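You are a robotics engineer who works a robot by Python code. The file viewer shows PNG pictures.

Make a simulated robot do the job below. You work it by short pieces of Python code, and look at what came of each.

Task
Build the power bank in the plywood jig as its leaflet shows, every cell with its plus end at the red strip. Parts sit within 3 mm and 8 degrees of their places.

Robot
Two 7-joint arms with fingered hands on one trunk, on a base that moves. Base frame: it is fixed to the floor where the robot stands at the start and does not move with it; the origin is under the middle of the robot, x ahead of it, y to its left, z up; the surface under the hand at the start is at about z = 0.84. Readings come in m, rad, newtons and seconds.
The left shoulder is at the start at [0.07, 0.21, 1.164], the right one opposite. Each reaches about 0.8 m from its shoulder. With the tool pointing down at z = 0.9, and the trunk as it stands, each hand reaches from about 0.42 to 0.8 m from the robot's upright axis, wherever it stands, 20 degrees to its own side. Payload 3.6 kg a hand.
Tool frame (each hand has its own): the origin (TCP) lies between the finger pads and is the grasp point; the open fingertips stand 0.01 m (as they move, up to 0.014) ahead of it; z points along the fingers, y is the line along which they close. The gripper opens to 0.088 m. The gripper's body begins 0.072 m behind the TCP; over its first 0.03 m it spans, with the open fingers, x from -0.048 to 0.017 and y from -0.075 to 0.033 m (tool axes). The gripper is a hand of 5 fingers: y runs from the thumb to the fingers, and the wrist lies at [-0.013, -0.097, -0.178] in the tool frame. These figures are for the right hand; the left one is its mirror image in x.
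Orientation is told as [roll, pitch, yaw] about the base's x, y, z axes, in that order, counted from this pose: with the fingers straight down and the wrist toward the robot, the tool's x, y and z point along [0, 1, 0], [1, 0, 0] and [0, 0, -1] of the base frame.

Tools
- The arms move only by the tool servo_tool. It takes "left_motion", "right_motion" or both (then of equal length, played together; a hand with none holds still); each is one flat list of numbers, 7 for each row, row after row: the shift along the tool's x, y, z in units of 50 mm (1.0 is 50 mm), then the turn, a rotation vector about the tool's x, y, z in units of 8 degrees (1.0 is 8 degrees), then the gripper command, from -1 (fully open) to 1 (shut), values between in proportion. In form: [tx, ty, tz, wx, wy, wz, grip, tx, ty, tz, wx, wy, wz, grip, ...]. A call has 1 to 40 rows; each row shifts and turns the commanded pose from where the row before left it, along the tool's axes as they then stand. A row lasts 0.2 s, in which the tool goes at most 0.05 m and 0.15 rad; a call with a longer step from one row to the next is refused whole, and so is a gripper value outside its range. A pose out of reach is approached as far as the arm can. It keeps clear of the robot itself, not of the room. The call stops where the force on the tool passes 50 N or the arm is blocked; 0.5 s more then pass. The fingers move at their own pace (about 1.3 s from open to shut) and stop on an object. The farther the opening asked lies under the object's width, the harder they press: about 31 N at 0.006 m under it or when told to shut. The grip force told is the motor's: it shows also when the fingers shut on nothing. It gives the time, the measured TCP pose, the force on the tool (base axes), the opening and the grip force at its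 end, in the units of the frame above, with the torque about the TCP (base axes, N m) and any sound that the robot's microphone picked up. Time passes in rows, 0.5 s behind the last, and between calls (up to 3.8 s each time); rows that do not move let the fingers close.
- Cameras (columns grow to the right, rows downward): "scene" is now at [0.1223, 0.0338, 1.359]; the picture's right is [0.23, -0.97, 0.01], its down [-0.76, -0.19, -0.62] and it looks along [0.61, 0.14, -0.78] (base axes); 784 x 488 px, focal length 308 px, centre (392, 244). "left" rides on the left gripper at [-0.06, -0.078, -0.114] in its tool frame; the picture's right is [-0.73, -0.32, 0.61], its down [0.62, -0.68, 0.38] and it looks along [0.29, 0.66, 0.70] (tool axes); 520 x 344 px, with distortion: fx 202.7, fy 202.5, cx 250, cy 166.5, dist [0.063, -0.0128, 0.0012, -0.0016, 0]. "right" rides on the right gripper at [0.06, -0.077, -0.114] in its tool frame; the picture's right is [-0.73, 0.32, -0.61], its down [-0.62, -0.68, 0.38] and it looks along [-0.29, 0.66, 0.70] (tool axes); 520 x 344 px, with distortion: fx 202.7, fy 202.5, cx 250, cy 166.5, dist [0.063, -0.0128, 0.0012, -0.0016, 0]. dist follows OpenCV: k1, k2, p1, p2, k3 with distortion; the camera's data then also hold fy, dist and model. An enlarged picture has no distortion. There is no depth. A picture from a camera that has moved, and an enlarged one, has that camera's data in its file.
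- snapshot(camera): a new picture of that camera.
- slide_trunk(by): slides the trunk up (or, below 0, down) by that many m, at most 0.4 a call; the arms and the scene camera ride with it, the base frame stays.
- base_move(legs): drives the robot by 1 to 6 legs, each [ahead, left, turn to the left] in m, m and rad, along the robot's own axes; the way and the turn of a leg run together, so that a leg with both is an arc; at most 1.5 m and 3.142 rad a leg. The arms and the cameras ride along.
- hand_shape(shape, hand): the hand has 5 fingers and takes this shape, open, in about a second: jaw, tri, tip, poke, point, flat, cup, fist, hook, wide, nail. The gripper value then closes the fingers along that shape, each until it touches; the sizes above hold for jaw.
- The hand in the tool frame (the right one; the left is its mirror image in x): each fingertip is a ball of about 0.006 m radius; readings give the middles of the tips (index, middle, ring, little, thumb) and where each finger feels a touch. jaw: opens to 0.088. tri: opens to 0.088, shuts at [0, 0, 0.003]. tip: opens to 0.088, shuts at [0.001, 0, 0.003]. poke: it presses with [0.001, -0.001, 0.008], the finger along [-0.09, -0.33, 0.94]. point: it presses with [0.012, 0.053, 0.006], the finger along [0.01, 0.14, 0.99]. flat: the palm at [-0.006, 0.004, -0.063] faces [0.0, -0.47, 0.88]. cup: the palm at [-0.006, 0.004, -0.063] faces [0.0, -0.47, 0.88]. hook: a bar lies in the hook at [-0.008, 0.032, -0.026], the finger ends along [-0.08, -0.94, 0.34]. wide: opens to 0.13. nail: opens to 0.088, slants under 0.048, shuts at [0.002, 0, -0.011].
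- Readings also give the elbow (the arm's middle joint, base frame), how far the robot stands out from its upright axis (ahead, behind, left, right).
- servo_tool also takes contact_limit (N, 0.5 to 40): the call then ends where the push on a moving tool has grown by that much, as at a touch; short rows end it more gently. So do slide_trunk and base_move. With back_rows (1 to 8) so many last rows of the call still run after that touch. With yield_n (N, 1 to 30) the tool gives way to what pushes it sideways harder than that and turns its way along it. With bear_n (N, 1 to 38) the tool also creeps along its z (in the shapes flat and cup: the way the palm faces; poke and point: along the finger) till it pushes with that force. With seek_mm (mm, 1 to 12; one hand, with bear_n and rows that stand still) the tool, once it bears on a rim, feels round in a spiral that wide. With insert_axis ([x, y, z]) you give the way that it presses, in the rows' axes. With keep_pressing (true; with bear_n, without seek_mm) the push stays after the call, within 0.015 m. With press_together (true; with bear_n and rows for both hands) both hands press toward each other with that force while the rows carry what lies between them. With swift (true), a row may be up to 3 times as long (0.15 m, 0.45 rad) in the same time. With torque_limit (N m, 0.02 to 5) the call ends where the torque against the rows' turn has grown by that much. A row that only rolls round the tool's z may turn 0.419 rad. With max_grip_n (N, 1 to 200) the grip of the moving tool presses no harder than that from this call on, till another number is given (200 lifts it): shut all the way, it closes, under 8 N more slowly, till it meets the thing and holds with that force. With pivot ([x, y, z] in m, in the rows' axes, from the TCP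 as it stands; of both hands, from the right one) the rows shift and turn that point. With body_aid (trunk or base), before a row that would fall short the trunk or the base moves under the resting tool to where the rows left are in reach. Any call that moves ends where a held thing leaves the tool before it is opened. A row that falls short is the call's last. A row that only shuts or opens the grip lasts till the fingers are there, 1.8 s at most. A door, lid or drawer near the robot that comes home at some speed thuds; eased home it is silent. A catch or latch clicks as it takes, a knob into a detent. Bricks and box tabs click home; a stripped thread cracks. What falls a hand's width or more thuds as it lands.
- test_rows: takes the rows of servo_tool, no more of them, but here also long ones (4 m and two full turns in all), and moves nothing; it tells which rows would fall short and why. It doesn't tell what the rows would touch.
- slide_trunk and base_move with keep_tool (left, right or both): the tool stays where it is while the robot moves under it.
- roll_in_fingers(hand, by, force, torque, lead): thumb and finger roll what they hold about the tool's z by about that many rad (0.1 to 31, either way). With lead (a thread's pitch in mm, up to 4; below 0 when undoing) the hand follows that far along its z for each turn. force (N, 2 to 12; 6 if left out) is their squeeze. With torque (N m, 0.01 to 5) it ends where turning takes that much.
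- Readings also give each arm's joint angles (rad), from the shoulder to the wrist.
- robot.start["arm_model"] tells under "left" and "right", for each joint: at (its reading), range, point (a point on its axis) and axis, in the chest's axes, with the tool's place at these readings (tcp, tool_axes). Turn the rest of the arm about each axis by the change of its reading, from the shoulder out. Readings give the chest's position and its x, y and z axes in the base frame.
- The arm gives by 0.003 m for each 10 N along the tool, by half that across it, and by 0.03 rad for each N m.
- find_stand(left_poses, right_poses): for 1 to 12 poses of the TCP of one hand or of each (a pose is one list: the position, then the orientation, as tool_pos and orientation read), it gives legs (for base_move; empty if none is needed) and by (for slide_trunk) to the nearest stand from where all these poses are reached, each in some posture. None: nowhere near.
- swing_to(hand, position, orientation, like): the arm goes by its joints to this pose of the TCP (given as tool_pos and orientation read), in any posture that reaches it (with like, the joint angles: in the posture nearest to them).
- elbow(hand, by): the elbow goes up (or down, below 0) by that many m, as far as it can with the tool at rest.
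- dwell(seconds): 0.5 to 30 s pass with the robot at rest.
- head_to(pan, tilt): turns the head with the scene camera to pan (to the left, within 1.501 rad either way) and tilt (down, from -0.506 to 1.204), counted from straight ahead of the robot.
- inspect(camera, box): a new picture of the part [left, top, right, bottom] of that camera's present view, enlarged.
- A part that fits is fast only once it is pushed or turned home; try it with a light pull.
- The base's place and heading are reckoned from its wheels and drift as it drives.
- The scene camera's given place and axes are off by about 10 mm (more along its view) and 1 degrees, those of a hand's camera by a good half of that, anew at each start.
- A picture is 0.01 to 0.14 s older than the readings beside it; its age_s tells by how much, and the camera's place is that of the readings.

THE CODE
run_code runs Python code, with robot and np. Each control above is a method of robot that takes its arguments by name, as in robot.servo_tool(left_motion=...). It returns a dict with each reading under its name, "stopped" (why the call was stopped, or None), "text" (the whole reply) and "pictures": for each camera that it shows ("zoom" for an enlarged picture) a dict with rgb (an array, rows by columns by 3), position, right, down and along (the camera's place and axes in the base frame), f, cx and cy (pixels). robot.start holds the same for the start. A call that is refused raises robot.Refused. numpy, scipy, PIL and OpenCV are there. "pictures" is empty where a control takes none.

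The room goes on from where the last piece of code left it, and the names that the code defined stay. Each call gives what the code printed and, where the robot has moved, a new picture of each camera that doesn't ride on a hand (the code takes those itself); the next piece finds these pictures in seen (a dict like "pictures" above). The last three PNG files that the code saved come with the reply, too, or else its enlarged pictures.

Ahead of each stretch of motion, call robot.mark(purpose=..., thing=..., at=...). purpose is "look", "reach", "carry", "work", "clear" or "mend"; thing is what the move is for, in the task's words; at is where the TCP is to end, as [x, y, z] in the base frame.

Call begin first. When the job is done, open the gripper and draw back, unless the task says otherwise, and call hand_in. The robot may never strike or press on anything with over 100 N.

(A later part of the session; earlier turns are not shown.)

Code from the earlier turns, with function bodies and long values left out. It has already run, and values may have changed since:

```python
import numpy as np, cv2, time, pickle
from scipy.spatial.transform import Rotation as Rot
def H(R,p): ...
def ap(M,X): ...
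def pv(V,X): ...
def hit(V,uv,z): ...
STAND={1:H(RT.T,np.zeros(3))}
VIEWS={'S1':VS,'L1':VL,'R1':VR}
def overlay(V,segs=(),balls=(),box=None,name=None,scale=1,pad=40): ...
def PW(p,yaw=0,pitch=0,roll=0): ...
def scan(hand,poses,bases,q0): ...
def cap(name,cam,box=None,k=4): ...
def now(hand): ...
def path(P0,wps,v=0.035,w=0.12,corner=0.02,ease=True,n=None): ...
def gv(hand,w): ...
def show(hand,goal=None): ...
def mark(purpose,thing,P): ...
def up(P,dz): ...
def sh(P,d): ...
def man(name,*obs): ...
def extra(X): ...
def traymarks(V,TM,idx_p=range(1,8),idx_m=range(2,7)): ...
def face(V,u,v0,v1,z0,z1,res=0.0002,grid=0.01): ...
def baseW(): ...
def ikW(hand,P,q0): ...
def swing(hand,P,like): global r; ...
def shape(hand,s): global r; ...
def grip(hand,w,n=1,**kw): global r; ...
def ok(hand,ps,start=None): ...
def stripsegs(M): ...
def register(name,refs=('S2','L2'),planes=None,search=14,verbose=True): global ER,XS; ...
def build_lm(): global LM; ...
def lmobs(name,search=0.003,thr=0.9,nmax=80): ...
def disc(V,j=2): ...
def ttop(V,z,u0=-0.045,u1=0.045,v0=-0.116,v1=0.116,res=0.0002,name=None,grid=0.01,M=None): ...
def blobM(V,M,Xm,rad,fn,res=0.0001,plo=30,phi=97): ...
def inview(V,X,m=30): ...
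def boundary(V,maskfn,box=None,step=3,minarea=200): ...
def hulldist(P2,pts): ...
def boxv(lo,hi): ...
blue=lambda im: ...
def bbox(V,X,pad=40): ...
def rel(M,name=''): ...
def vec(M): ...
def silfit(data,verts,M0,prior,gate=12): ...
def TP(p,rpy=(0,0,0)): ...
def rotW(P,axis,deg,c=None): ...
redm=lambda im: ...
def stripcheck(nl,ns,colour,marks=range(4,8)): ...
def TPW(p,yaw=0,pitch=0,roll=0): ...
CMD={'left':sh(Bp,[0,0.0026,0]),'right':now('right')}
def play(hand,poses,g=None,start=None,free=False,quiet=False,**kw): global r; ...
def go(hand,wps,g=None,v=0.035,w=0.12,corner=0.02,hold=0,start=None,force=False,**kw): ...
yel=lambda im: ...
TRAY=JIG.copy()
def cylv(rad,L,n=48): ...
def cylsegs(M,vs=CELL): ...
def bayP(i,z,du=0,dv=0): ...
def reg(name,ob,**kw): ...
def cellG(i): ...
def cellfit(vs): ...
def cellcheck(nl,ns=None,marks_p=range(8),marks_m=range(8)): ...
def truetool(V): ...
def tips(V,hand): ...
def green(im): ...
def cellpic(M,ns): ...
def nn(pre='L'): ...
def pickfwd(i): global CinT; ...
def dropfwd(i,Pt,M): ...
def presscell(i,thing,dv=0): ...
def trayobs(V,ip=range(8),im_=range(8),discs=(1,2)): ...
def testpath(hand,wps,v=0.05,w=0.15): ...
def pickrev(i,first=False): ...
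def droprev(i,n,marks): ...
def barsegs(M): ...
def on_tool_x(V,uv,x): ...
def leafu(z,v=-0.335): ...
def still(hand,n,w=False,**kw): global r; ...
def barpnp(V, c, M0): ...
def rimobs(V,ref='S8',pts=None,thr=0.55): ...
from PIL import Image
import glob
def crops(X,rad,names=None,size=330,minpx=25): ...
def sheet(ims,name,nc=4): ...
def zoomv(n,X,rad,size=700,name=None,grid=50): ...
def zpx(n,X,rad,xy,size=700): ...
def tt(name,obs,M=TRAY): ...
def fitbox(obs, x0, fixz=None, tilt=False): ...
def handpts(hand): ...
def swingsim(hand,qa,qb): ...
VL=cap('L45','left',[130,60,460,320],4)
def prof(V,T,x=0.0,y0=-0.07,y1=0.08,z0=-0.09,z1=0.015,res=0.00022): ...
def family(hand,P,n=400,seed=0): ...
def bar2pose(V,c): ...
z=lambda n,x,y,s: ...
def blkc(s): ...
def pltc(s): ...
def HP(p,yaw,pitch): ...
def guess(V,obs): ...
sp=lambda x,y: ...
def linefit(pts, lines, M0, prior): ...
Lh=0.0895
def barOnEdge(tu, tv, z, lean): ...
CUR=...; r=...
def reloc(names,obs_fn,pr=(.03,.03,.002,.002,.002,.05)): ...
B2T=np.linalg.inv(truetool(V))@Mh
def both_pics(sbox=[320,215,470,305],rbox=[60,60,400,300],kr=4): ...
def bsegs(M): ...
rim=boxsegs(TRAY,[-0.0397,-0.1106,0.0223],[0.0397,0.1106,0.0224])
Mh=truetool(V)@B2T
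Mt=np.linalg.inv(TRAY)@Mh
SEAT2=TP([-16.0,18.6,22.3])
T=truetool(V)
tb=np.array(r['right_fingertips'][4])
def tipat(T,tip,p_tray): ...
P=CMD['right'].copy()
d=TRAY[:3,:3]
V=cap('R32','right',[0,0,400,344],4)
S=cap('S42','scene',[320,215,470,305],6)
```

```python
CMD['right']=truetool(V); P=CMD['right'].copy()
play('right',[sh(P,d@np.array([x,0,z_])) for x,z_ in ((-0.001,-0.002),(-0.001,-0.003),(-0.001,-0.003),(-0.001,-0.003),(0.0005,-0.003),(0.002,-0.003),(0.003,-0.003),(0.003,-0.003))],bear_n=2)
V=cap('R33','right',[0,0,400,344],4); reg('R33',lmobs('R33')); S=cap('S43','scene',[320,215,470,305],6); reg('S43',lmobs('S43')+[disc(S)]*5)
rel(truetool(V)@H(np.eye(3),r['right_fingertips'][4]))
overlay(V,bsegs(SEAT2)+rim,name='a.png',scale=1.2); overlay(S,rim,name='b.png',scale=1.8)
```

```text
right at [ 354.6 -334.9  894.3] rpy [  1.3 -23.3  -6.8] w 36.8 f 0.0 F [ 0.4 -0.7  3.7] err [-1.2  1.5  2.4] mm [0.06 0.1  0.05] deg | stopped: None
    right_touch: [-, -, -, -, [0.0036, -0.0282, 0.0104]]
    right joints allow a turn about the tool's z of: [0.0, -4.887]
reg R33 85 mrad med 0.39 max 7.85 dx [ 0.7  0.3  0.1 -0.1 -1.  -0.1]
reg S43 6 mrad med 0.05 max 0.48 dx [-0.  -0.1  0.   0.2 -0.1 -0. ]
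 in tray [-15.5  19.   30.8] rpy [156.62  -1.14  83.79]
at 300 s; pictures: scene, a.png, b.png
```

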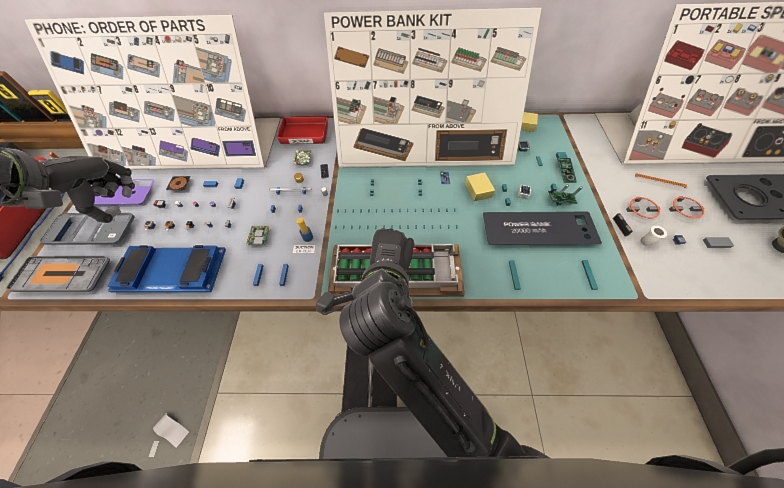

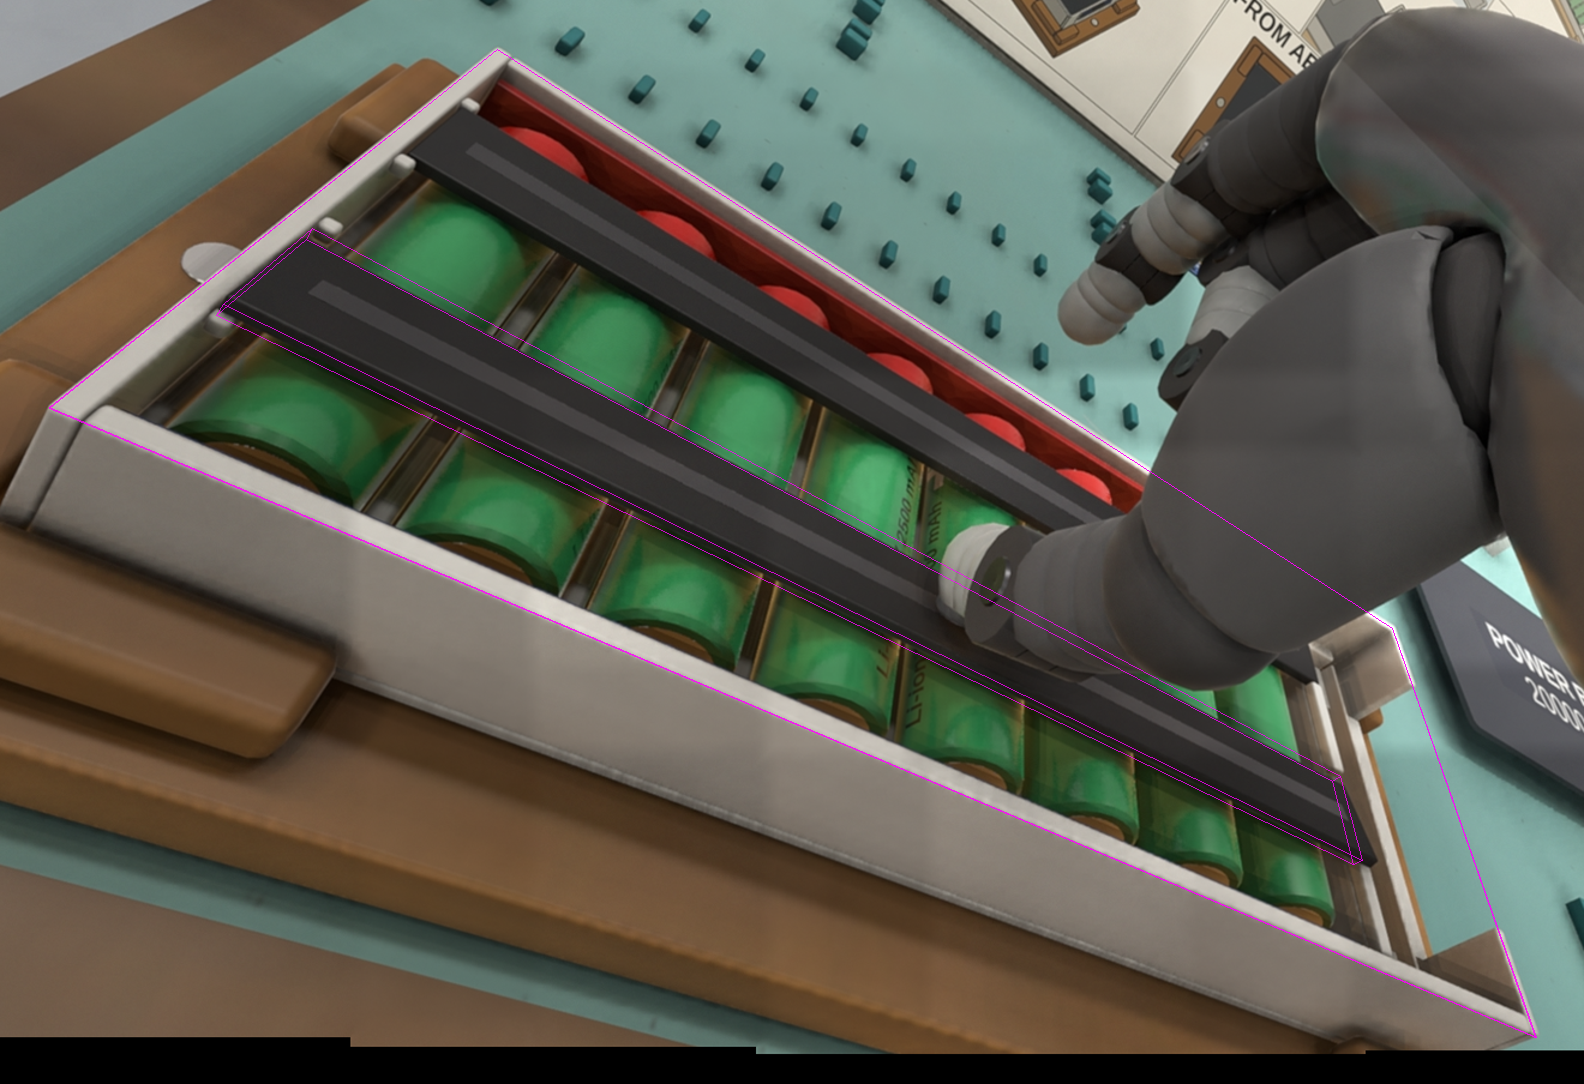

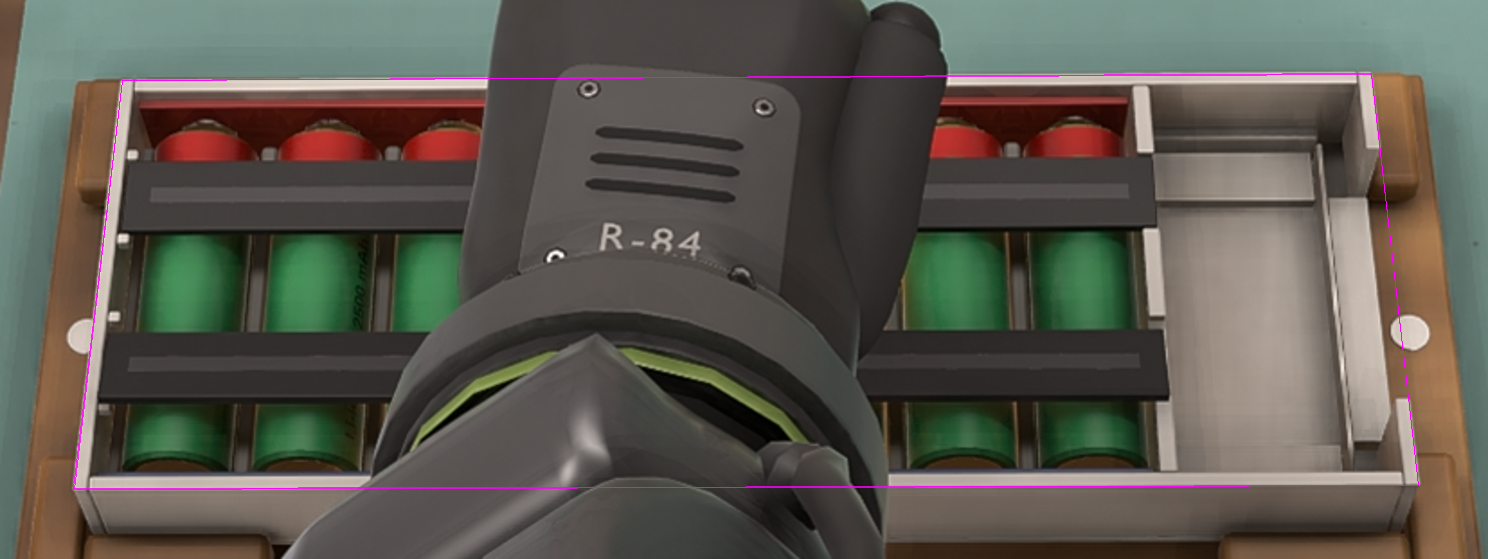

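```python
T=truetool(V); CMD['right']=T.copy(); tb=np.array(r['right_fingertips'][4]); print(tb)
go('right',[tipat(T,tb,[-17,18.8,35]),tipat(T,tb,[-33,18.8,35]),tipat(T,tb,[-33,18.8,30.3])],v=0.008,corner=0.003)
V=cap('R34','right',[0,0,400,344],4); reg('R34',lmobs('R34')); rel(truetool(V)@H(np.eye(3),r['right_fingertips'][4]))
overlay(V,bsegs(SEAT2)+rim,name='a.png',scale=1.2)
```

```text
[-0.0001 -0.0254  0.0033]
right at [ 336.9 -335.   891.6] rpy [  1.3 -23.3  -6.8] w 36.8 f 0.1 F [-0.3 -0.3 -0.4] err [-0.5  1.  -2.5] mm [0.03 0.1  0.05] deg | stopped: None
    right joints allow a turn about the tool's z of: [0.0, -4.712]
reg R34 91 mrad med 0.43 max 8.70 dx [ 0.3 -0.1 -0.2  1.5 -0.5 -0.4]
 in tray [-31.8  19.1  30.4] rpy [156.6   -1.14  83.8 ]
at 301 s; pictures: scene, a.png
```

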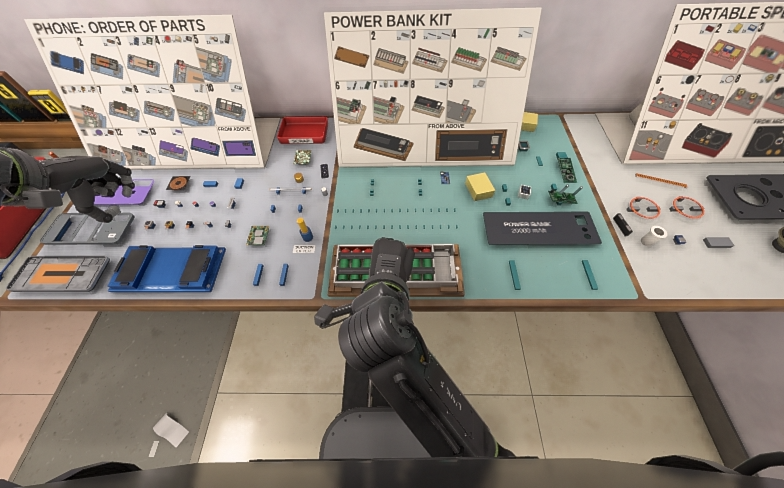

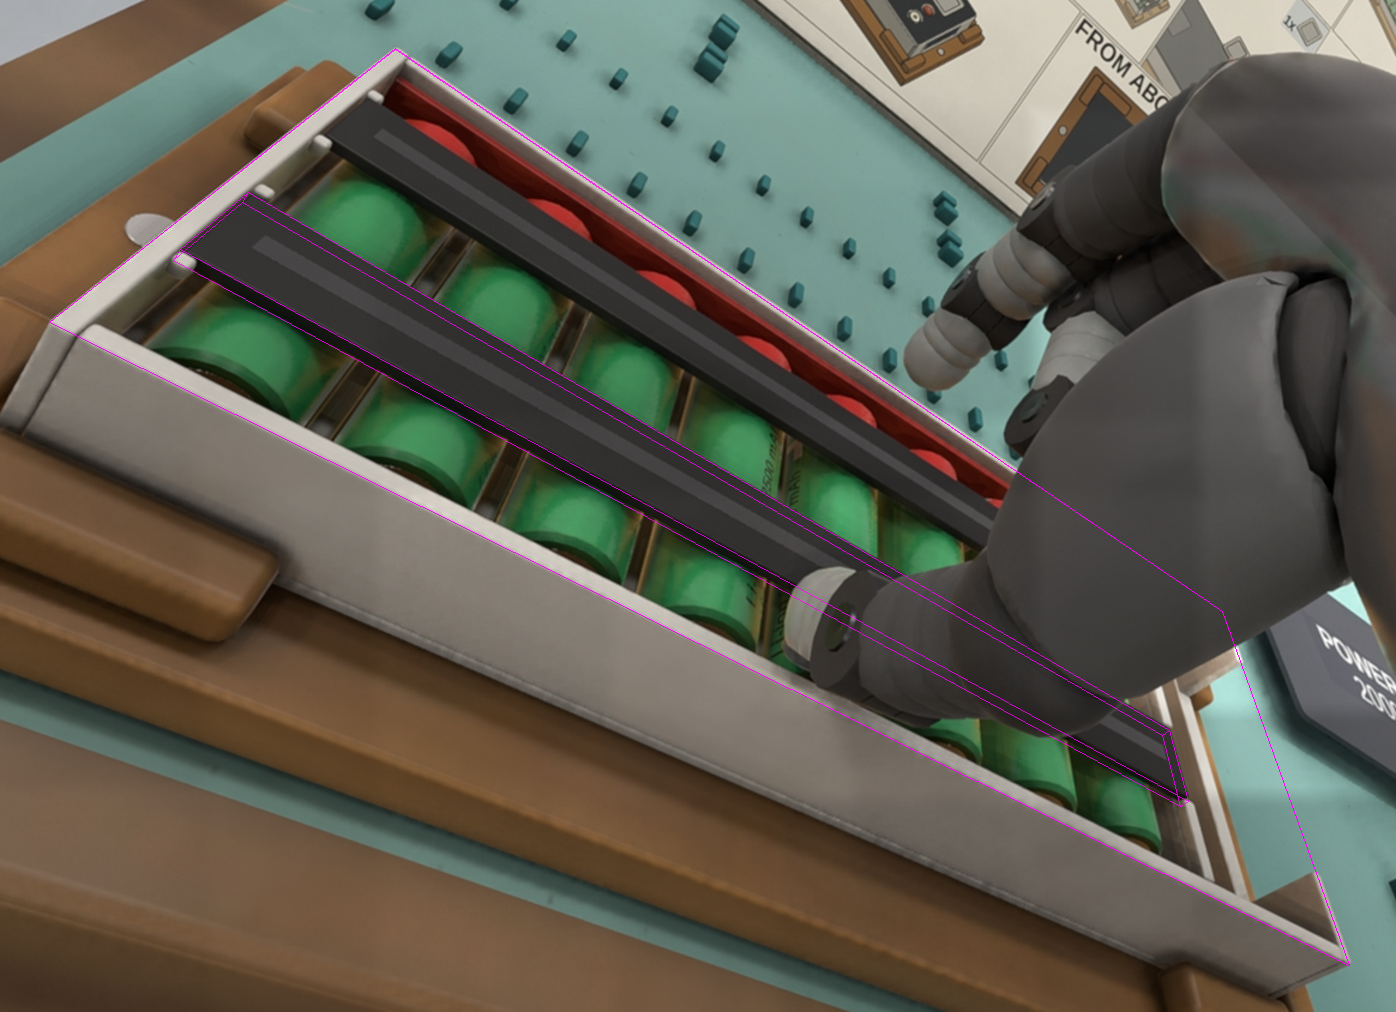

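```python
T=truetool(V); CMD['right']=T.copy()
mark('work','black bar 2',tipat(T,tb,[-16,18.8,29]))
go('right',[tipat(T,tb,[-30,18.8,33]),tipat(T,tb,[-17,18.8,33]),tipat(T,tb,[-16.5,18.8,30.5])],v=0.008,corner=0.003)
still('right',5,bear_n=6)
```

```text
right at [ 352.5 -334.5  894.5] rpy [  1.2 -23.4  -6.9] w 37.0 f 0.1 F [ 0.7 -0.1 -0.4] err [-1.4  1.5  0.2] mm [-0.03  0.01 -0.11] deg | stopped: None
    right joints allow a turn about the tool's z of: [0.0, -4.887]
right at [ 353.7 -335.8  893.6] rpy [  1.3 -23.2  -6.8] w 35.7 f 0.1 F [-3.4  0.1  7.5] | stopped: None
    right_touch: [-, -, -, -, [0.0017, -0.0278, 0.0101]]
    right joints allow a turn about the tool's z of: [0.175, -4.887]
    heard: snap
    tips [[0.4, 24.8, 2.8], [-1.0, -25.4, 3.4]]
at 304 s; pictures: scene
```

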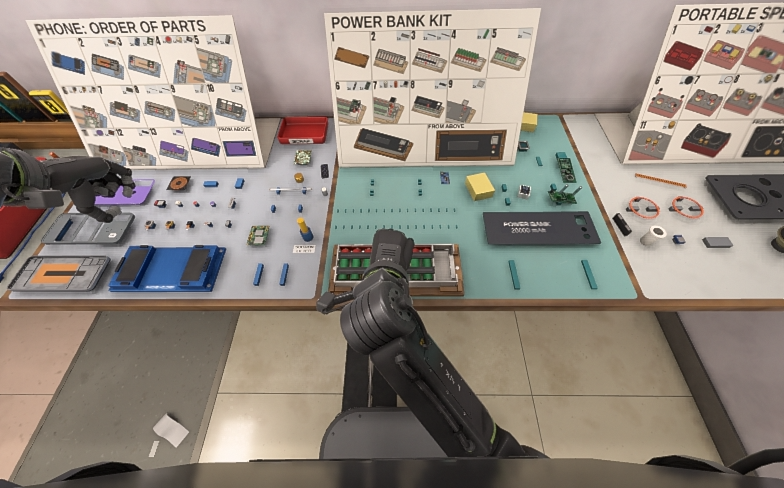

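```python
a=crops([0.65,0.5,0.85],0.15,size=430,minpx=20); print(len(a)); sheet(a[:9],'a.png',3)
S=cap('S44','scene',[0,60,200,310],5); Image.fromarray(S['img']).save('b.png')
VL=cap('L46','left',[0,0,520,344],2); Image.fromarray(VL['img']).save('c.png')
```

```text
0
Traceback (most recent call last):
  File "code170", line 2, in <module>
    a=crops([0.65,0.5,0.85],0.15,size=430,minpx=20); print(len(a)); sheet(a[:9],'a.png',3)
                                                                    ~~~~~^^^^^^^^^^^^^^^^^
  File "code108", line 15, in sheet
    rows_=[hcat(ims[i:i+nc],'t.jpg') for i in range(0,len(ims),nc)]; vcat(rows_,name)
                                                                     ~~~~^^^^^^^^^^^^
  File "code17", line 36, in vcat
    W=max(i.width for i in ims); Hh=sum(i.height for i in ims); I=Image.new('RGB',(W,Hh)); y=0
ValueError: max() iterable argument is empty
at 304 s; pictures: none, as the robot has not moved
```

```python
S=cap('S44','scene',[0,60,200,310],5); Image.fromarray(S['img']).save('b.png')
VL=cap('L46','left',[0,0,520,344],2); Image.fromarray(VL['img']).save('c.png')
print(pv(S,np.array([0.65,0.5,0.85])), pv(VL,np.array([0.65,0.5,0.85])))
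import os; fs=sorted(glob.glob('*.png'),key=os.path.getmtime); print(len(fs),[f for f in fs if 'zoom' not in f][:120])
```

```text
[269.6653 514.2828] [280.4208 489.3712]
3 ['a.png', 'b.png', 'c.png']
at 304 s; pictures: b.png, c.png
```

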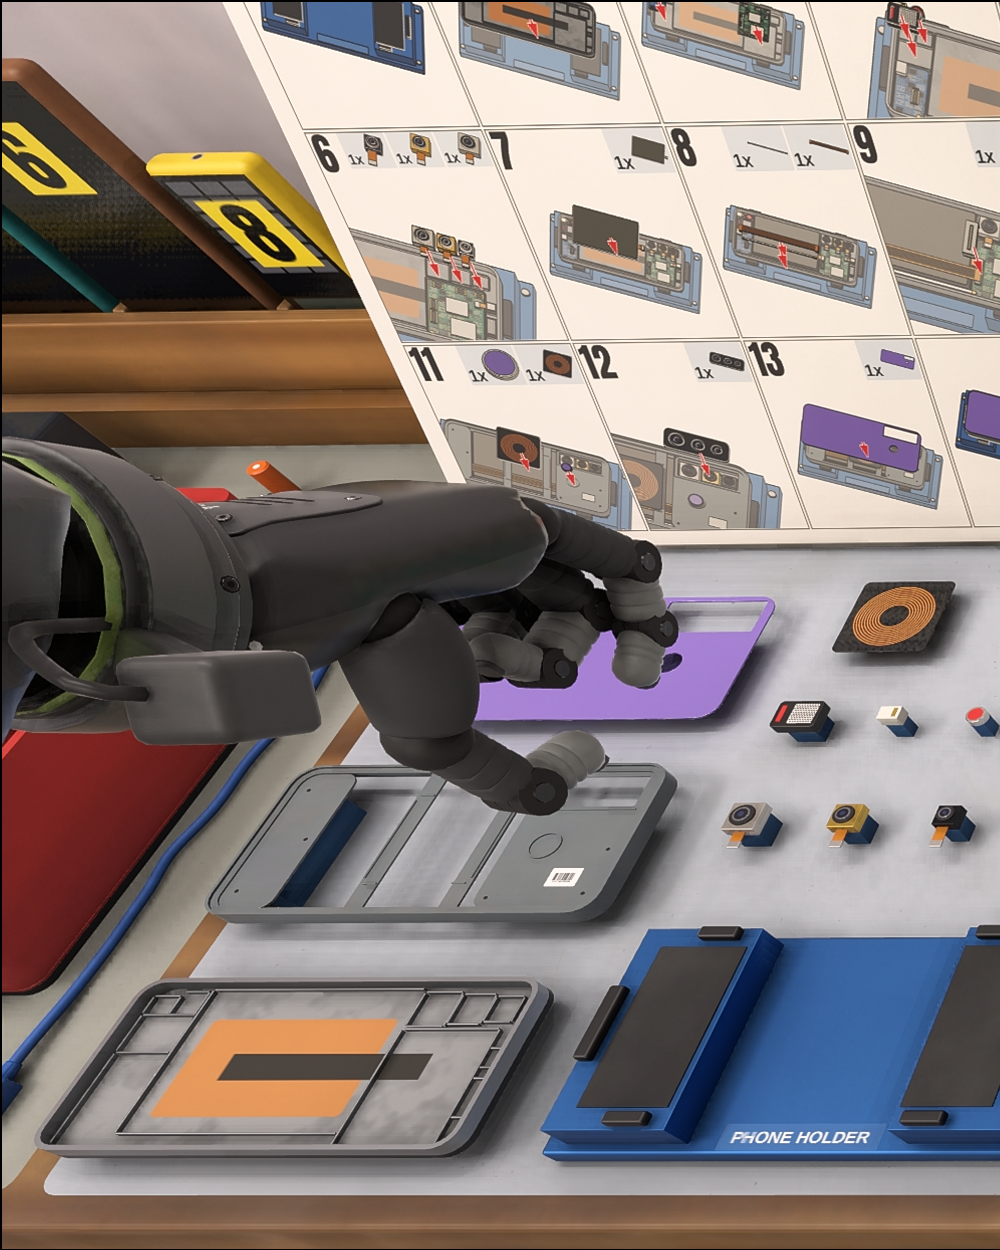

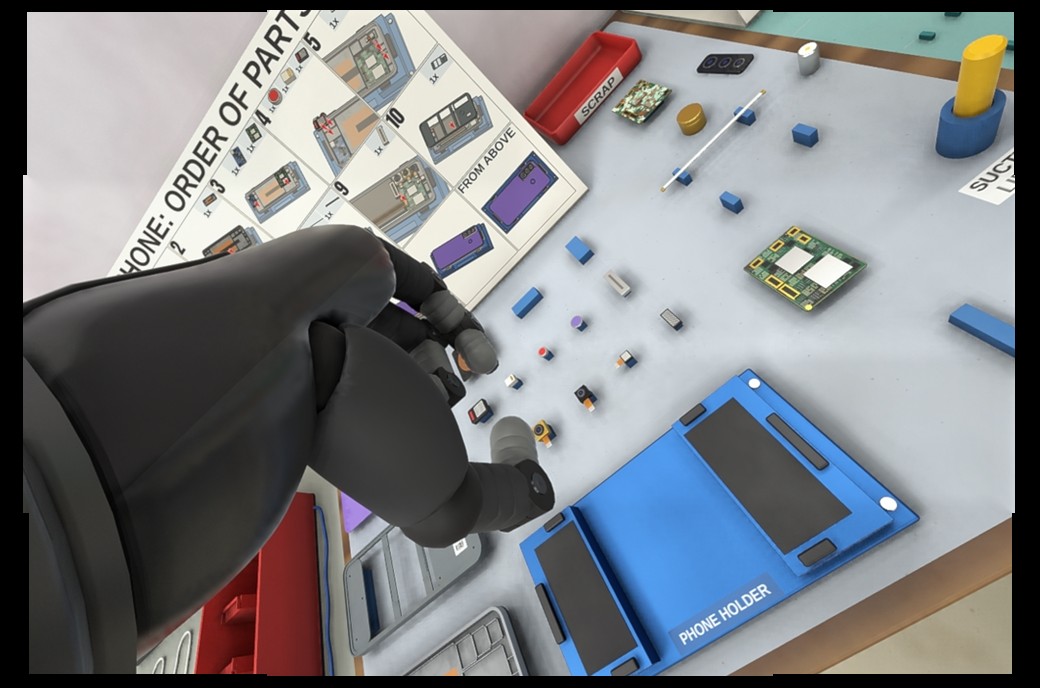

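```python
S=VIEWS['S44']; S['dx']=VIEWS['S43']['dx'].copy()
Xo=hit(S,np.array([258,467.]),0.859); print(Xo)
for nm_,p,z_ in (('leaflet bottom left',(495,545),0.845),('box bottom front right',(45,992),0.841),('box top back right',(232,490),0.90),('rack',(300,443),0.841)): print(nm_,hit(S,np.array(p,float),z_))
print(hit(VIEWS['L46'],np.array([314,494.]),0.841),hit(VIEWS['L46'],np.array([314,494.]),0.90))
qL=np.array(r['left_joint angles']); print(qL)
poses=[PW([Xo[0],Xo[1],0.86],y,p) for y,p in ((0,0),(0,-15),(-45,0),(-45,-15),(-90,-15))]
bs=[(u,v,1.198) for u in (-0.05,0.0,0.03) for v in (0.1,0.2,0.3,0.4)]
m,q=scan('left',poses,bs,qL)
for b,mm in zip(bs,m): print(b,np.round(mm,2))
print(r['stands out'])
```

```text
[0.6746 0.5123 0.859 ]
leaflet bottom left [0.6319 0.3801 0.845 ]
box bottom front right [0.3817 0.4417 0.841 ]
box top back right [0.6117 0.4459 0.9   ]
rack [0.7135 0.5311 0.841 ]
[0.6056 0.4402 0.841 ] [0.5391 0.3486 0.9   ]
[ 1.752  1.658 -1.848  2.019  1.293 -0.853  0.372]
(-0.05, 0.1, 1.198) [-0.12  0.18 -0.32 -0.22 -0.43]
(-0.05, 0.2, 1.198) [ 0.19  0.52 -0.18 -0.26 -0.28]
(-0.05, 0.3, 1.198) [ 0.36  0.64 -0.09  0.28 -0.21]
(-0.05, 0.4, 1.198) [ 0.31  0.6  -0.05  0.37 -0.17]
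(0.0, 0.1, 1.198) [ 0.38  0.6  -0.16 -0.17 -0.28]
(0.0, 0.2, 1.198) [ 0.66  0.75  0.1   0.5  -0.11]
(0.0, 0.3, 1.198) [0.71 0.75 0.42 0.71 0.01]
(0.0, 0.4, 1.198) [0.6  0.58 0.49 0.49 0.2 ]
(0.03, 0.1, 1.198) [ 0.61  0.7  -0.03  0.32 -0.18]
(0.03, 0.2, 1.198) [0.69 0.76 0.44 0.71 0.02]
(0.03, 0.3, 1.198) [0.67 0.68 0.66 0.64 0.41]
(0.03, 0.4, 1.198) [0.54 0.5  0.72 0.56 0.52]
[0.504, 0.267, 0.551, 0.298]
at 304 s; pictures: none, as the robot has not moved
```

```python
CMD['right']=now('right'); PR=PW([0.40,-0.55,0.985],70,-12)
mark('clear','black bar 2',PR)
go('right',[up(CMD['right'],0.045),PR],v=0.045,w=0.14,corner=0.03,free=True); print(r['right_joint angles'])
def baseXY():
    x,y,h=r['robot x, y, heading']; M=STAND[CUR]@H(Rot.from_euler('z',h).as_matrix(),[x,y,0]); return M
def drive(u,v,head=0.0,**kw):
    global r,CUR
    M=baseXY(); d=M[:3,:3].T@(np.array([u,v,M[2,3]])-M[:3,3]); t=head-np.arctan2(M[1,0],M[0,0])
    if abs(t)<0.02: t=0.
    if abs(t)>1e-3:
        Vm=np.array([[np.sin(t)/t,-(1-np.cos(t))/t],[(1-np.cos(t))/t,np.sin(t)/t]]); d[:2]=np.linalg.solve(Vm,d[:2])
    r=robot.base_move(legs=[[float(d[0]),float(d[1]),float(t)]],**kw); print('stopped',r['stopped'])
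    STAND[CUR+1]=STAND[CUR].copy(); CUR+=1; print(np.round(baseW(),3)); CMD['left']=now('left'); CMD['right']=now('right'); show('left'); show('right')
print(np.round(baseXY(),3))
mark('reach','orange cylinder',[0.675,0.512,0.86])
drive(-0.03,0.22)
```

```text
NOT OK: right hand would fall short: row 5, 6, 7, 8, 9, 10, 11, 12 (row 5: the arm would meet the robot's body; short by 0.01 m and 0.052 rad; another posture of the arm reaches the last pose; with body_aid the robot looks for a place from which the rows are in reach)
right fingertips at the last pose, as now bent (base frame): [[0.549, -0.378, 0.981], [0.546, -0.409, 1.022], [0.558, -0.412, 1.031], [0.567, -0.414, 1.039], [0.548, -0.427, 0.977]]
Traceback (most recent call last):
  File "code173", line 4, in <module>
    go('right',[up(CMD['right'],0.045),PR],v=0.045,w=0.14,corner=0.03,free=True); print(r['right_joint angles'])
    ~~^^^^^^^^^^^^^^^^^^^^^^^^^^^^^^^^^^^^^^^^^^^^^^^^^^^^^^^^^^^^^^^^^^^^^^^^^^
  File "code62", line 21, in go
    if not force and not ok(hand,ps,P0): raise RuntimeError('rows fall short')
                                         ^^^^^^^^^^^^^^^^^^^^^^^^^^^^^^^^^^^^^
RuntimeError: rows fall short
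at 304 s; pictures: scene
```

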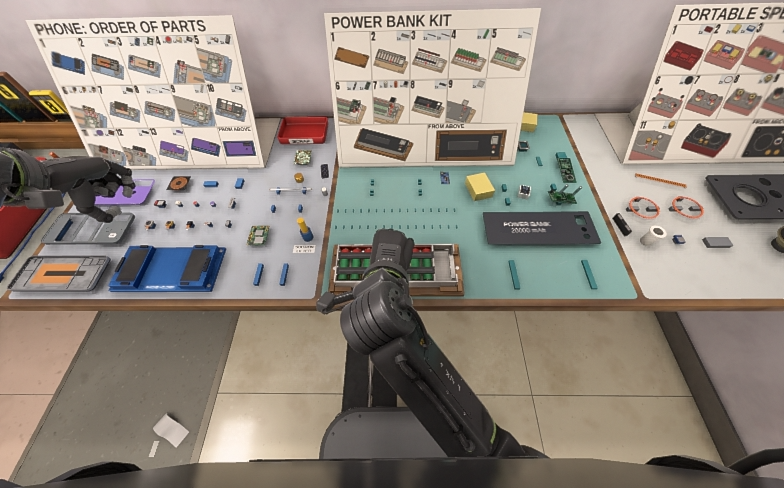

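```python
print(r['right_joint angles'],np.round(ap(STAND[CUR],r['right_elbow']),3))
C=CMD['right']
for nm_,w_ in (('a',[up(C,0.035),PW([0.44,-0.36,0.94],30,-15),PW([0.44,-0.55,0.97],80,-12)]),('b',[up(C,0.03),PW([0.42,-0.34,0.935],50,-10),PW([0.43,-0.55,0.96],90,-12)]),('c',[up(C,0.03),PW([0.46,-0.40,0.94],0,-15),PW([0.46,-0.58,0.96],20,-12)]),('d',[up(C,0.03),PW([0.38,-0.34,0.935],10,0),PW([0.43,-0.55,0.96],80,-12)])):
    print(nm_,end=' '); testpath('right',w_)
```

```text
[-0.068, -0.063, -0.817, 2.098, -0.869, -1.34, 0.759] [ 0.007 -0.497  0.894]
a 11 every row is in reach
b 12 right hand would fall short: row 5, 6, 7, 8, 9, 10, 11, 12 (row 5: the arm would meet the robot's body; short by 0.004 m and 0.07 rad; another posture of the arm reaches the last pose; with body_aid the robot looks for a place from which the rows are in reach)
c 7 right hand would fall short: row 3, 4, 5, 6, 7 (row 3: the arm would meet the robot's body; short by 0.009 m and 0.017 rad; another posture of the arm reaches the last pose; with body_aid the robot looks for a place from which the rows are in reach)
d 12 right hand would fall short: row 2, 3, 4 (row 2: the arm would meet the robot's body; short by 0.009 m and 0.157 rad; another posture of the arm reaches the last pose; with body_aid the robot looks for a place from which the rows are in reach)
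at 304 s; pictures: scene
```

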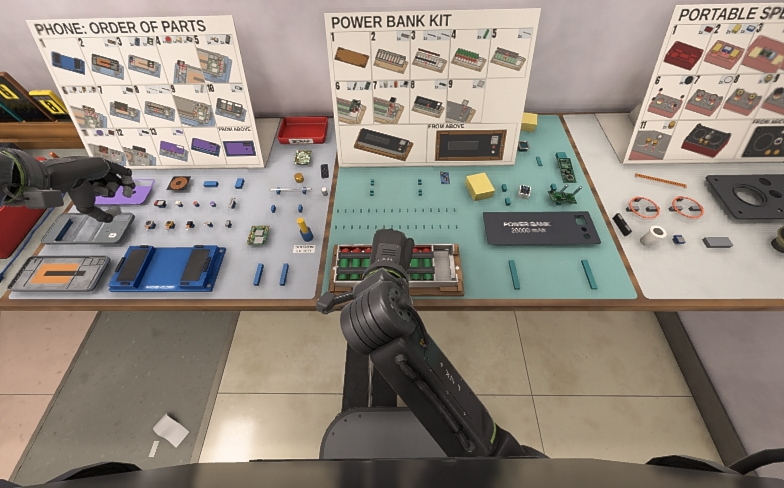

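```python
PR=PW([0.44,-0.55,0.975],80,-12); mark('clear','black bar 2',PR)
go('right',[up(C,0.035),PW([0.44,-0.36,0.94],30,-15),PR],v=0.045,w=0.14,corner=0.02,free=True); print(r['right_joint angles'],np.round(ap(STAND[CUR],r['right_elbow']),3))
def baseXY():
    x,y,h=r['robot x, y, heading']; M=STAND[CUR]@H(Rot.from_euler('z',h).as_matrix(),[x,y,0]); return M
def drive(u,v,head=0.0,**kw):
    global r,CUR
    M=baseXY(); d=M[:3,:3].T@(np.array([u,v,M[2,3]])-M[:3,3]); t=head-np.arctan2(M[1,0],M[0,0])
    if abs(t)<0.025: t=0.
    if abs(t)>1e-3:
        Vm=np.array([[np.sin(t)/t,-(1-np.cos(t))/t],[(1-np.cos(t))/t,np.sin(t)/t]]); d[:2]=np.linalg.solve(Vm,d[:2])
    r=robot.base_move(legs=[[float(d[0]),float(d[1]),float(t)]],**kw); print('stopped',r['stopped'])
    STAND[CUR+1]=STAND[CUR].copy(); CUR+=1; print(np.round(baseW(),3)); CMD['left']=now('left'); CMD['right']=now('right'); show('left'); show('right')
print(np.round(baseXY(),3))
S=cap('S45','scene',[320,215,470,305],6); reg('S45',lmobs('S45')+[disc(S)]*5); ttop(S,0.022,res=0.00017,name='a.png')
if now('right')[2,3]>0.96:
    mark('reach','orange cylinder',[0.675,0.512,0.86])
    drive(-0.03,0.22)
```

```text
NOT OK: right hand would fall short: row 6, 7, 8, 9, 10, 11, 12, 13, 14 (row 6: the arm would meet the robot's body; short by 0.007 m and 0.052 rad; another posture of the arm reaches the last pose; with body_aid the robot looks for a place from which the rows are in reach)
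right fingertips at the last pose, as now bent (base frame): [[0.583, -0.366, 0.97], [0.584, -0.395, 1.012], [0.597, -0.396, 1.021], [0.606, -0.396, 1.029], [0.59, -0.414, 0.968]]
Traceback (most recent call last):
  File "code175", line 3, in <module>
    go('right',[up(C,0.035),PW([0.44,-0.36,0.94],30,-15),PR],v=0.045,w=0.14,corner=0.02,free=True); print(r['right_joint angles'],np.round(ap(STAND[CUR],r['right_elbow']),3))
    ~~^^^^^^^^^^^^^^^^^^^^^^^^^^^^^^^^^^^^^^^^^^^^^^^^^^^^^^^^^^^^^^^^^^^^^^^^^^^^^^^^^^^^^^^^^^^^
  File "code62", line 21, in go
    if not force and not ok(hand,ps,P0): raise RuntimeError('rows fall short')
                                         ^^^^^^^^^^^^^^^^^^^^^^^^^^^^^^^^^^^^^
RuntimeError: rows fall short
at 304 s; pictures: scene
```

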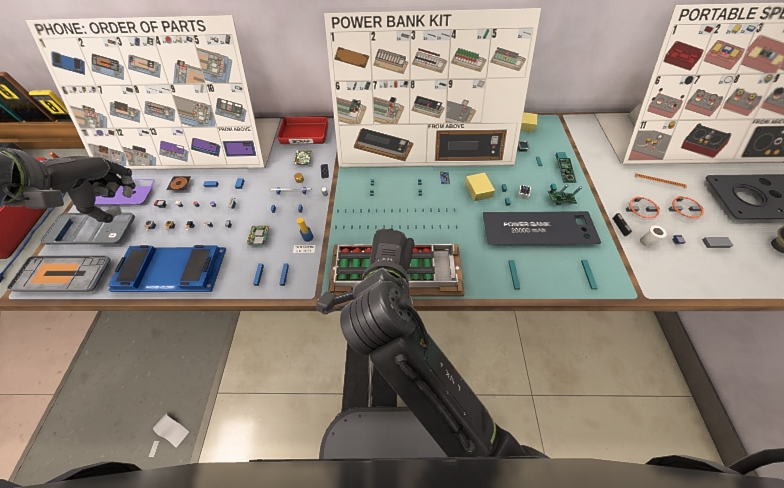

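```python
Pl=sh(C,[0.02,0,0.055]); testpath('right',[Pl])
qa,m=ikW('right',Pl,r['right_joint angles']); print(np.round(qa,2),m)
for PR in (PW([0.42,-0.55,0.975],80,-12),PW([0.42,-0.52,0.975],60,-12)):
    qb,m=ikW('right',PR,[1.17,1.2,-1.53,1.7,1.8,-0.9,-1.2]); print(np.round(qb,2),m); swingsim('right',qa,qb)
```

```text
2 right hand would fall short: row 2 (row 2: the arm would meet the robot's body; short by 0.011 m and 0.0 rad; the last pose is in reach with the trunk moved by -0.05 m; with body_aid the robot looks for a place from which the rows are in reach)
[-0.11 -0.32 -0.73  2.15 -0.94 -1.31  0.47] 0.08483617207711824
[ 1.36  1.17 -1.45  2.    1.69 -0.88 -0.72] 0.5144514307484311
min z [0.926 0.929 0.93  0.93  0.928 0.925 0.921 0.916 0.91  0.905 0.9   0.895 0.892 0.888 0.884 0.883 0.884 0.886 0.891 0.899 0.909 0.92  0.934 0.949 0.965]
u [0.218 0.476] v [-0.648 -0.209]
[ 1.34  1.15 -1.47  2.15  1.24 -0.79 -0.03] 0.3652543600124525
min z [0.926 0.932 0.937 0.941 0.942 0.943 0.941 0.939 0.936 0.932 0.928 0.924 0.92  0.917 0.915 0.915 0.915 0.917 0.92  0.924 0.929 0.936 0.944 0.954 0.965]
u [0.221 0.488] v [-0.585 -0.213]
at 304 s; pictures: scene
```

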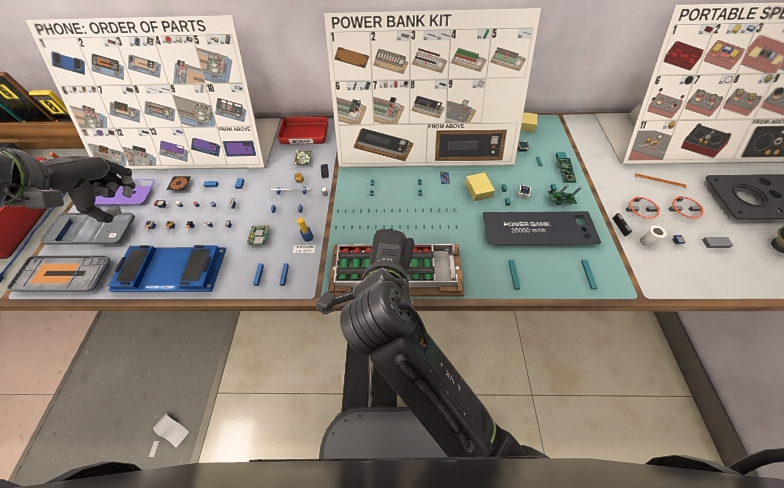

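```python
Pl=PW([0.42,-0.355,0.94],25,-20)
ps=path(C,[up(C,0.03),Pl],0.04,0.14,0.02); print(len(ps),ok('right',ps,C))
qa,m=ikW('right',Pl,r['right_joint angles']); print(np.round(qa,2),m)
PR=PW([0.42,-0.52,0.985],65,-12)
qb,m=ikW('right',PR,[1.17,1.2,-1.53,1.7,1.8,-0.9,-1.2]); print(np.round(qb,2),m); _=swingsim('right',qa,qb)
```

```text
7 True
[ 0.11 -0.16 -0.49  2.15 -0.25 -1.36 -0.1 ] 0.05697478410648693
[ 1.37  1.14 -1.46  2.12  1.37 -0.82 -0.18] 0.3909912718358508
min z [0.922 0.933 0.943 0.951 0.957 0.961 0.965 0.966 0.967 0.966 0.965 0.963 0.961 0.959 0.958 0.957 0.956 0.954 0.954 0.955 0.957 0.96  0.964 0.969 0.975]
u [0.263 0.493] v [-0.594 -0.245]
at 304 s; pictures: scene
```

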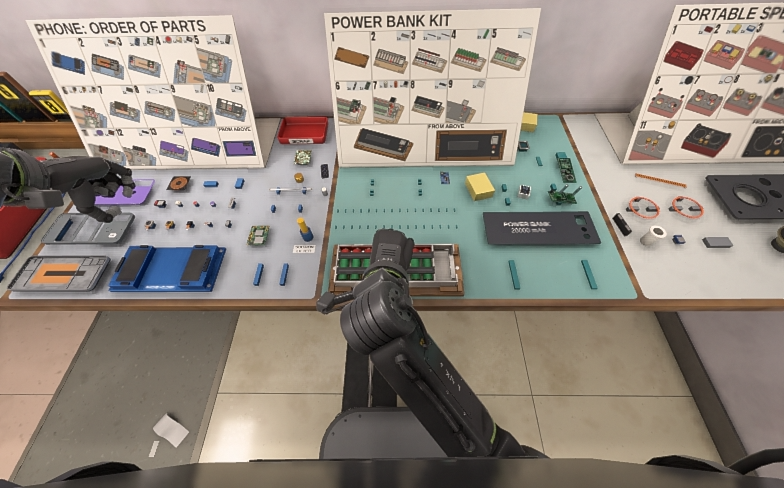

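```python
def baseXY():
    x,y,h=r['robot x, y, heading']; M=STAND[CUR]@H(Rot.from_euler('z',h).as_matrix(),[x,y,0]); return M
def drive(u,v,head=0.0,**kw):
    global r,CUR
    M=baseXY(); d=M[:3,:3].T@(np.array([u,v,M[2,3]])-M[:3,3]); t=head-np.arctan2(M[1,0],M[0,0])
    if abs(t)<0.025: t=0.
    if abs(t)>1e-3:
        Vm=np.array([[np.sin(t)/t,-(1-np.cos(t))/t],[(1-np.cos(t))/t,np.sin(t)/t]]); d[:2]=np.linalg.solve(Vm,d[:2])
    r=robot.base_move(legs=[[float(d[0]),float(d[1]),float(t)]],**kw); print('stopped',r['stopped'])
    STAND[CUR+1]=STAND[CUR].copy(); CUR+=1; print(np.round(baseW(),3)); CMD['left']=now('left'); CMD['right']=now('right'); show('left'); show('right')
mark('clear','black bar 2',PR)
play('right',ps)
swing('right',PR,qb); CMD['right']=PR
print(np.round(baseXY(),3))
S=cap('S45','scene',[320,215,470,305],6); reg('S45',lmobs('S45')+[disc(S)]*5); ttop(S,0.022,res=0.00017,name='a.png')
if now('right')[2,3]>0.96:
    mark('reach','orange cylinder',[0.675,0.512,0.86])
    drive(-0.03,0.22)
```

```text
right at [ 420.  -355.6  936.2] rpy [ -8.9 -18.2  26.4] w 35.9 f 0.0 F [0.7 0.3 0.7] err [-0.  -0.6 -3.8] mm [-0.09 -0.21 -0.04] deg | stopped: None
    right joints allow a turn about the tool's z of: [0.524, -4.189]
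right at [ 420.7 -520.1  983.8] rpy [-10.7  -5.4  65.6] w 35.9 f 0.1 F [0.4 0.6 0.1] err [ 0.7 -0.1 -1.2] mm [0.4  0.   0.18] deg | stopped: None
[1.316, 1.152, -1.417, 2.089, 1.407, -0.812, -0.246]
[[ 1.    -0.01  -0.    -0.066]
 [ 0.01   1.     0.001 -0.331]
 [ 0.    -0.001  1.     0.   ]
 [ 0.     0.     0.     1.   ]]
reg S45 6 mrad med 0.05 max 0.69 dx [-0.  -0.   0.   0.1 -0.  -0. ]
stopped None
[[ 1.    -0.031  0.002 -0.035]
 [ 0.031  1.     0.002  0.218]
 [-0.002 -0.002  1.     1.199]
 [ 0.     0.     0.     1.   ]]
left at [ 403.4  629.1 1000.3] rpy [ 0.6 -0.8 -3.5] w 21.6 f 0.0 F [ 0.1  0.4 -0. ] | stopped: None
right at [451.5  37.5 983.7] rpy [-10.7  -5.   66.5] w 35.9 f 0.0 F [ 0.  -0.2  0.1] | stopped: None
at 312 s; pictures: scene, a.png
```

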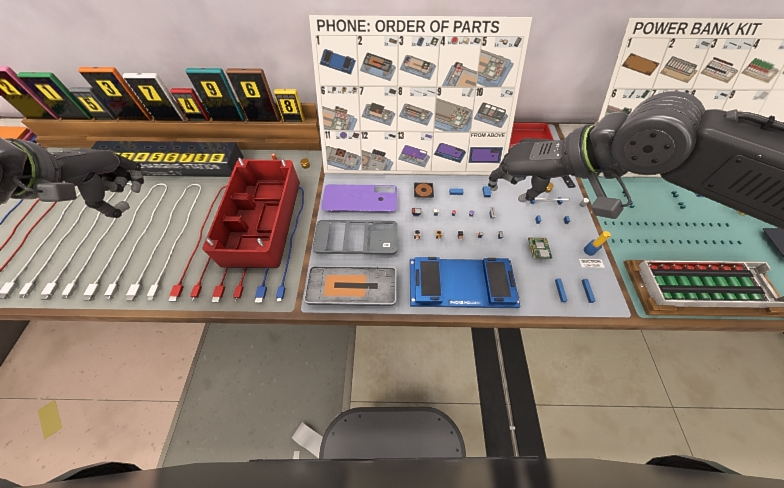

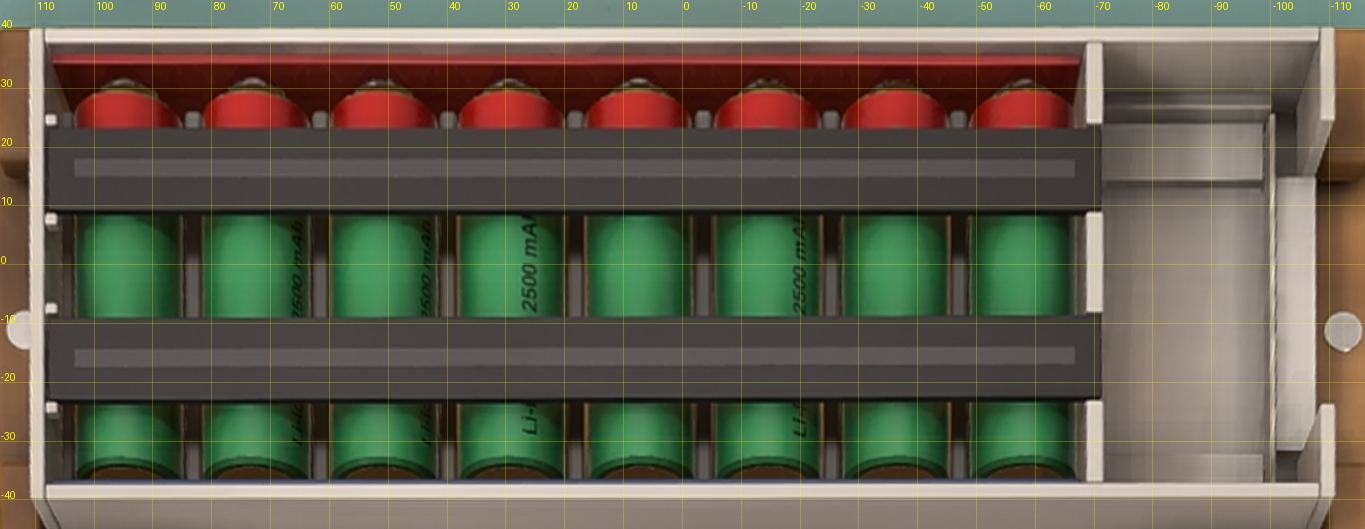

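```python
S=cap('S46','scene',[590,10,784,320],4)
D=reloc(['S46'],lambda n:lmobs(n,search=0.02,thr=0.85))
CMD['left']=now('left'); CMD['right']=now('right'); show('left')
S=cap('S47','scene',[190,85,340,275],6); S['dx']=VIEWS['S46']['dx'].copy(); Image.fromarray(S['img']).save('a.png')
VL=cap('L47','left',[180,20,520,300],4); VL['dx']=np.zeros(6); Image.fromarray(VL['img']).save('b.png')
```

```text
{'S46': 54}
stand change [ 1.2 -1.3  0.6  0.4  0.  -8.6] [[0.0, -0.1, -0.1, -0.1, -0.3, 0.2]]
S46 med mrad 0.36
left at [ 408.2  623.6 1001. ] rpy [ 0.6 -0.7 -4. ] w 21.6 f 0.0 F [ 0.1  0.4 -0. ] | stopped: None
at 312 s; pictures: a.png, b.png
```

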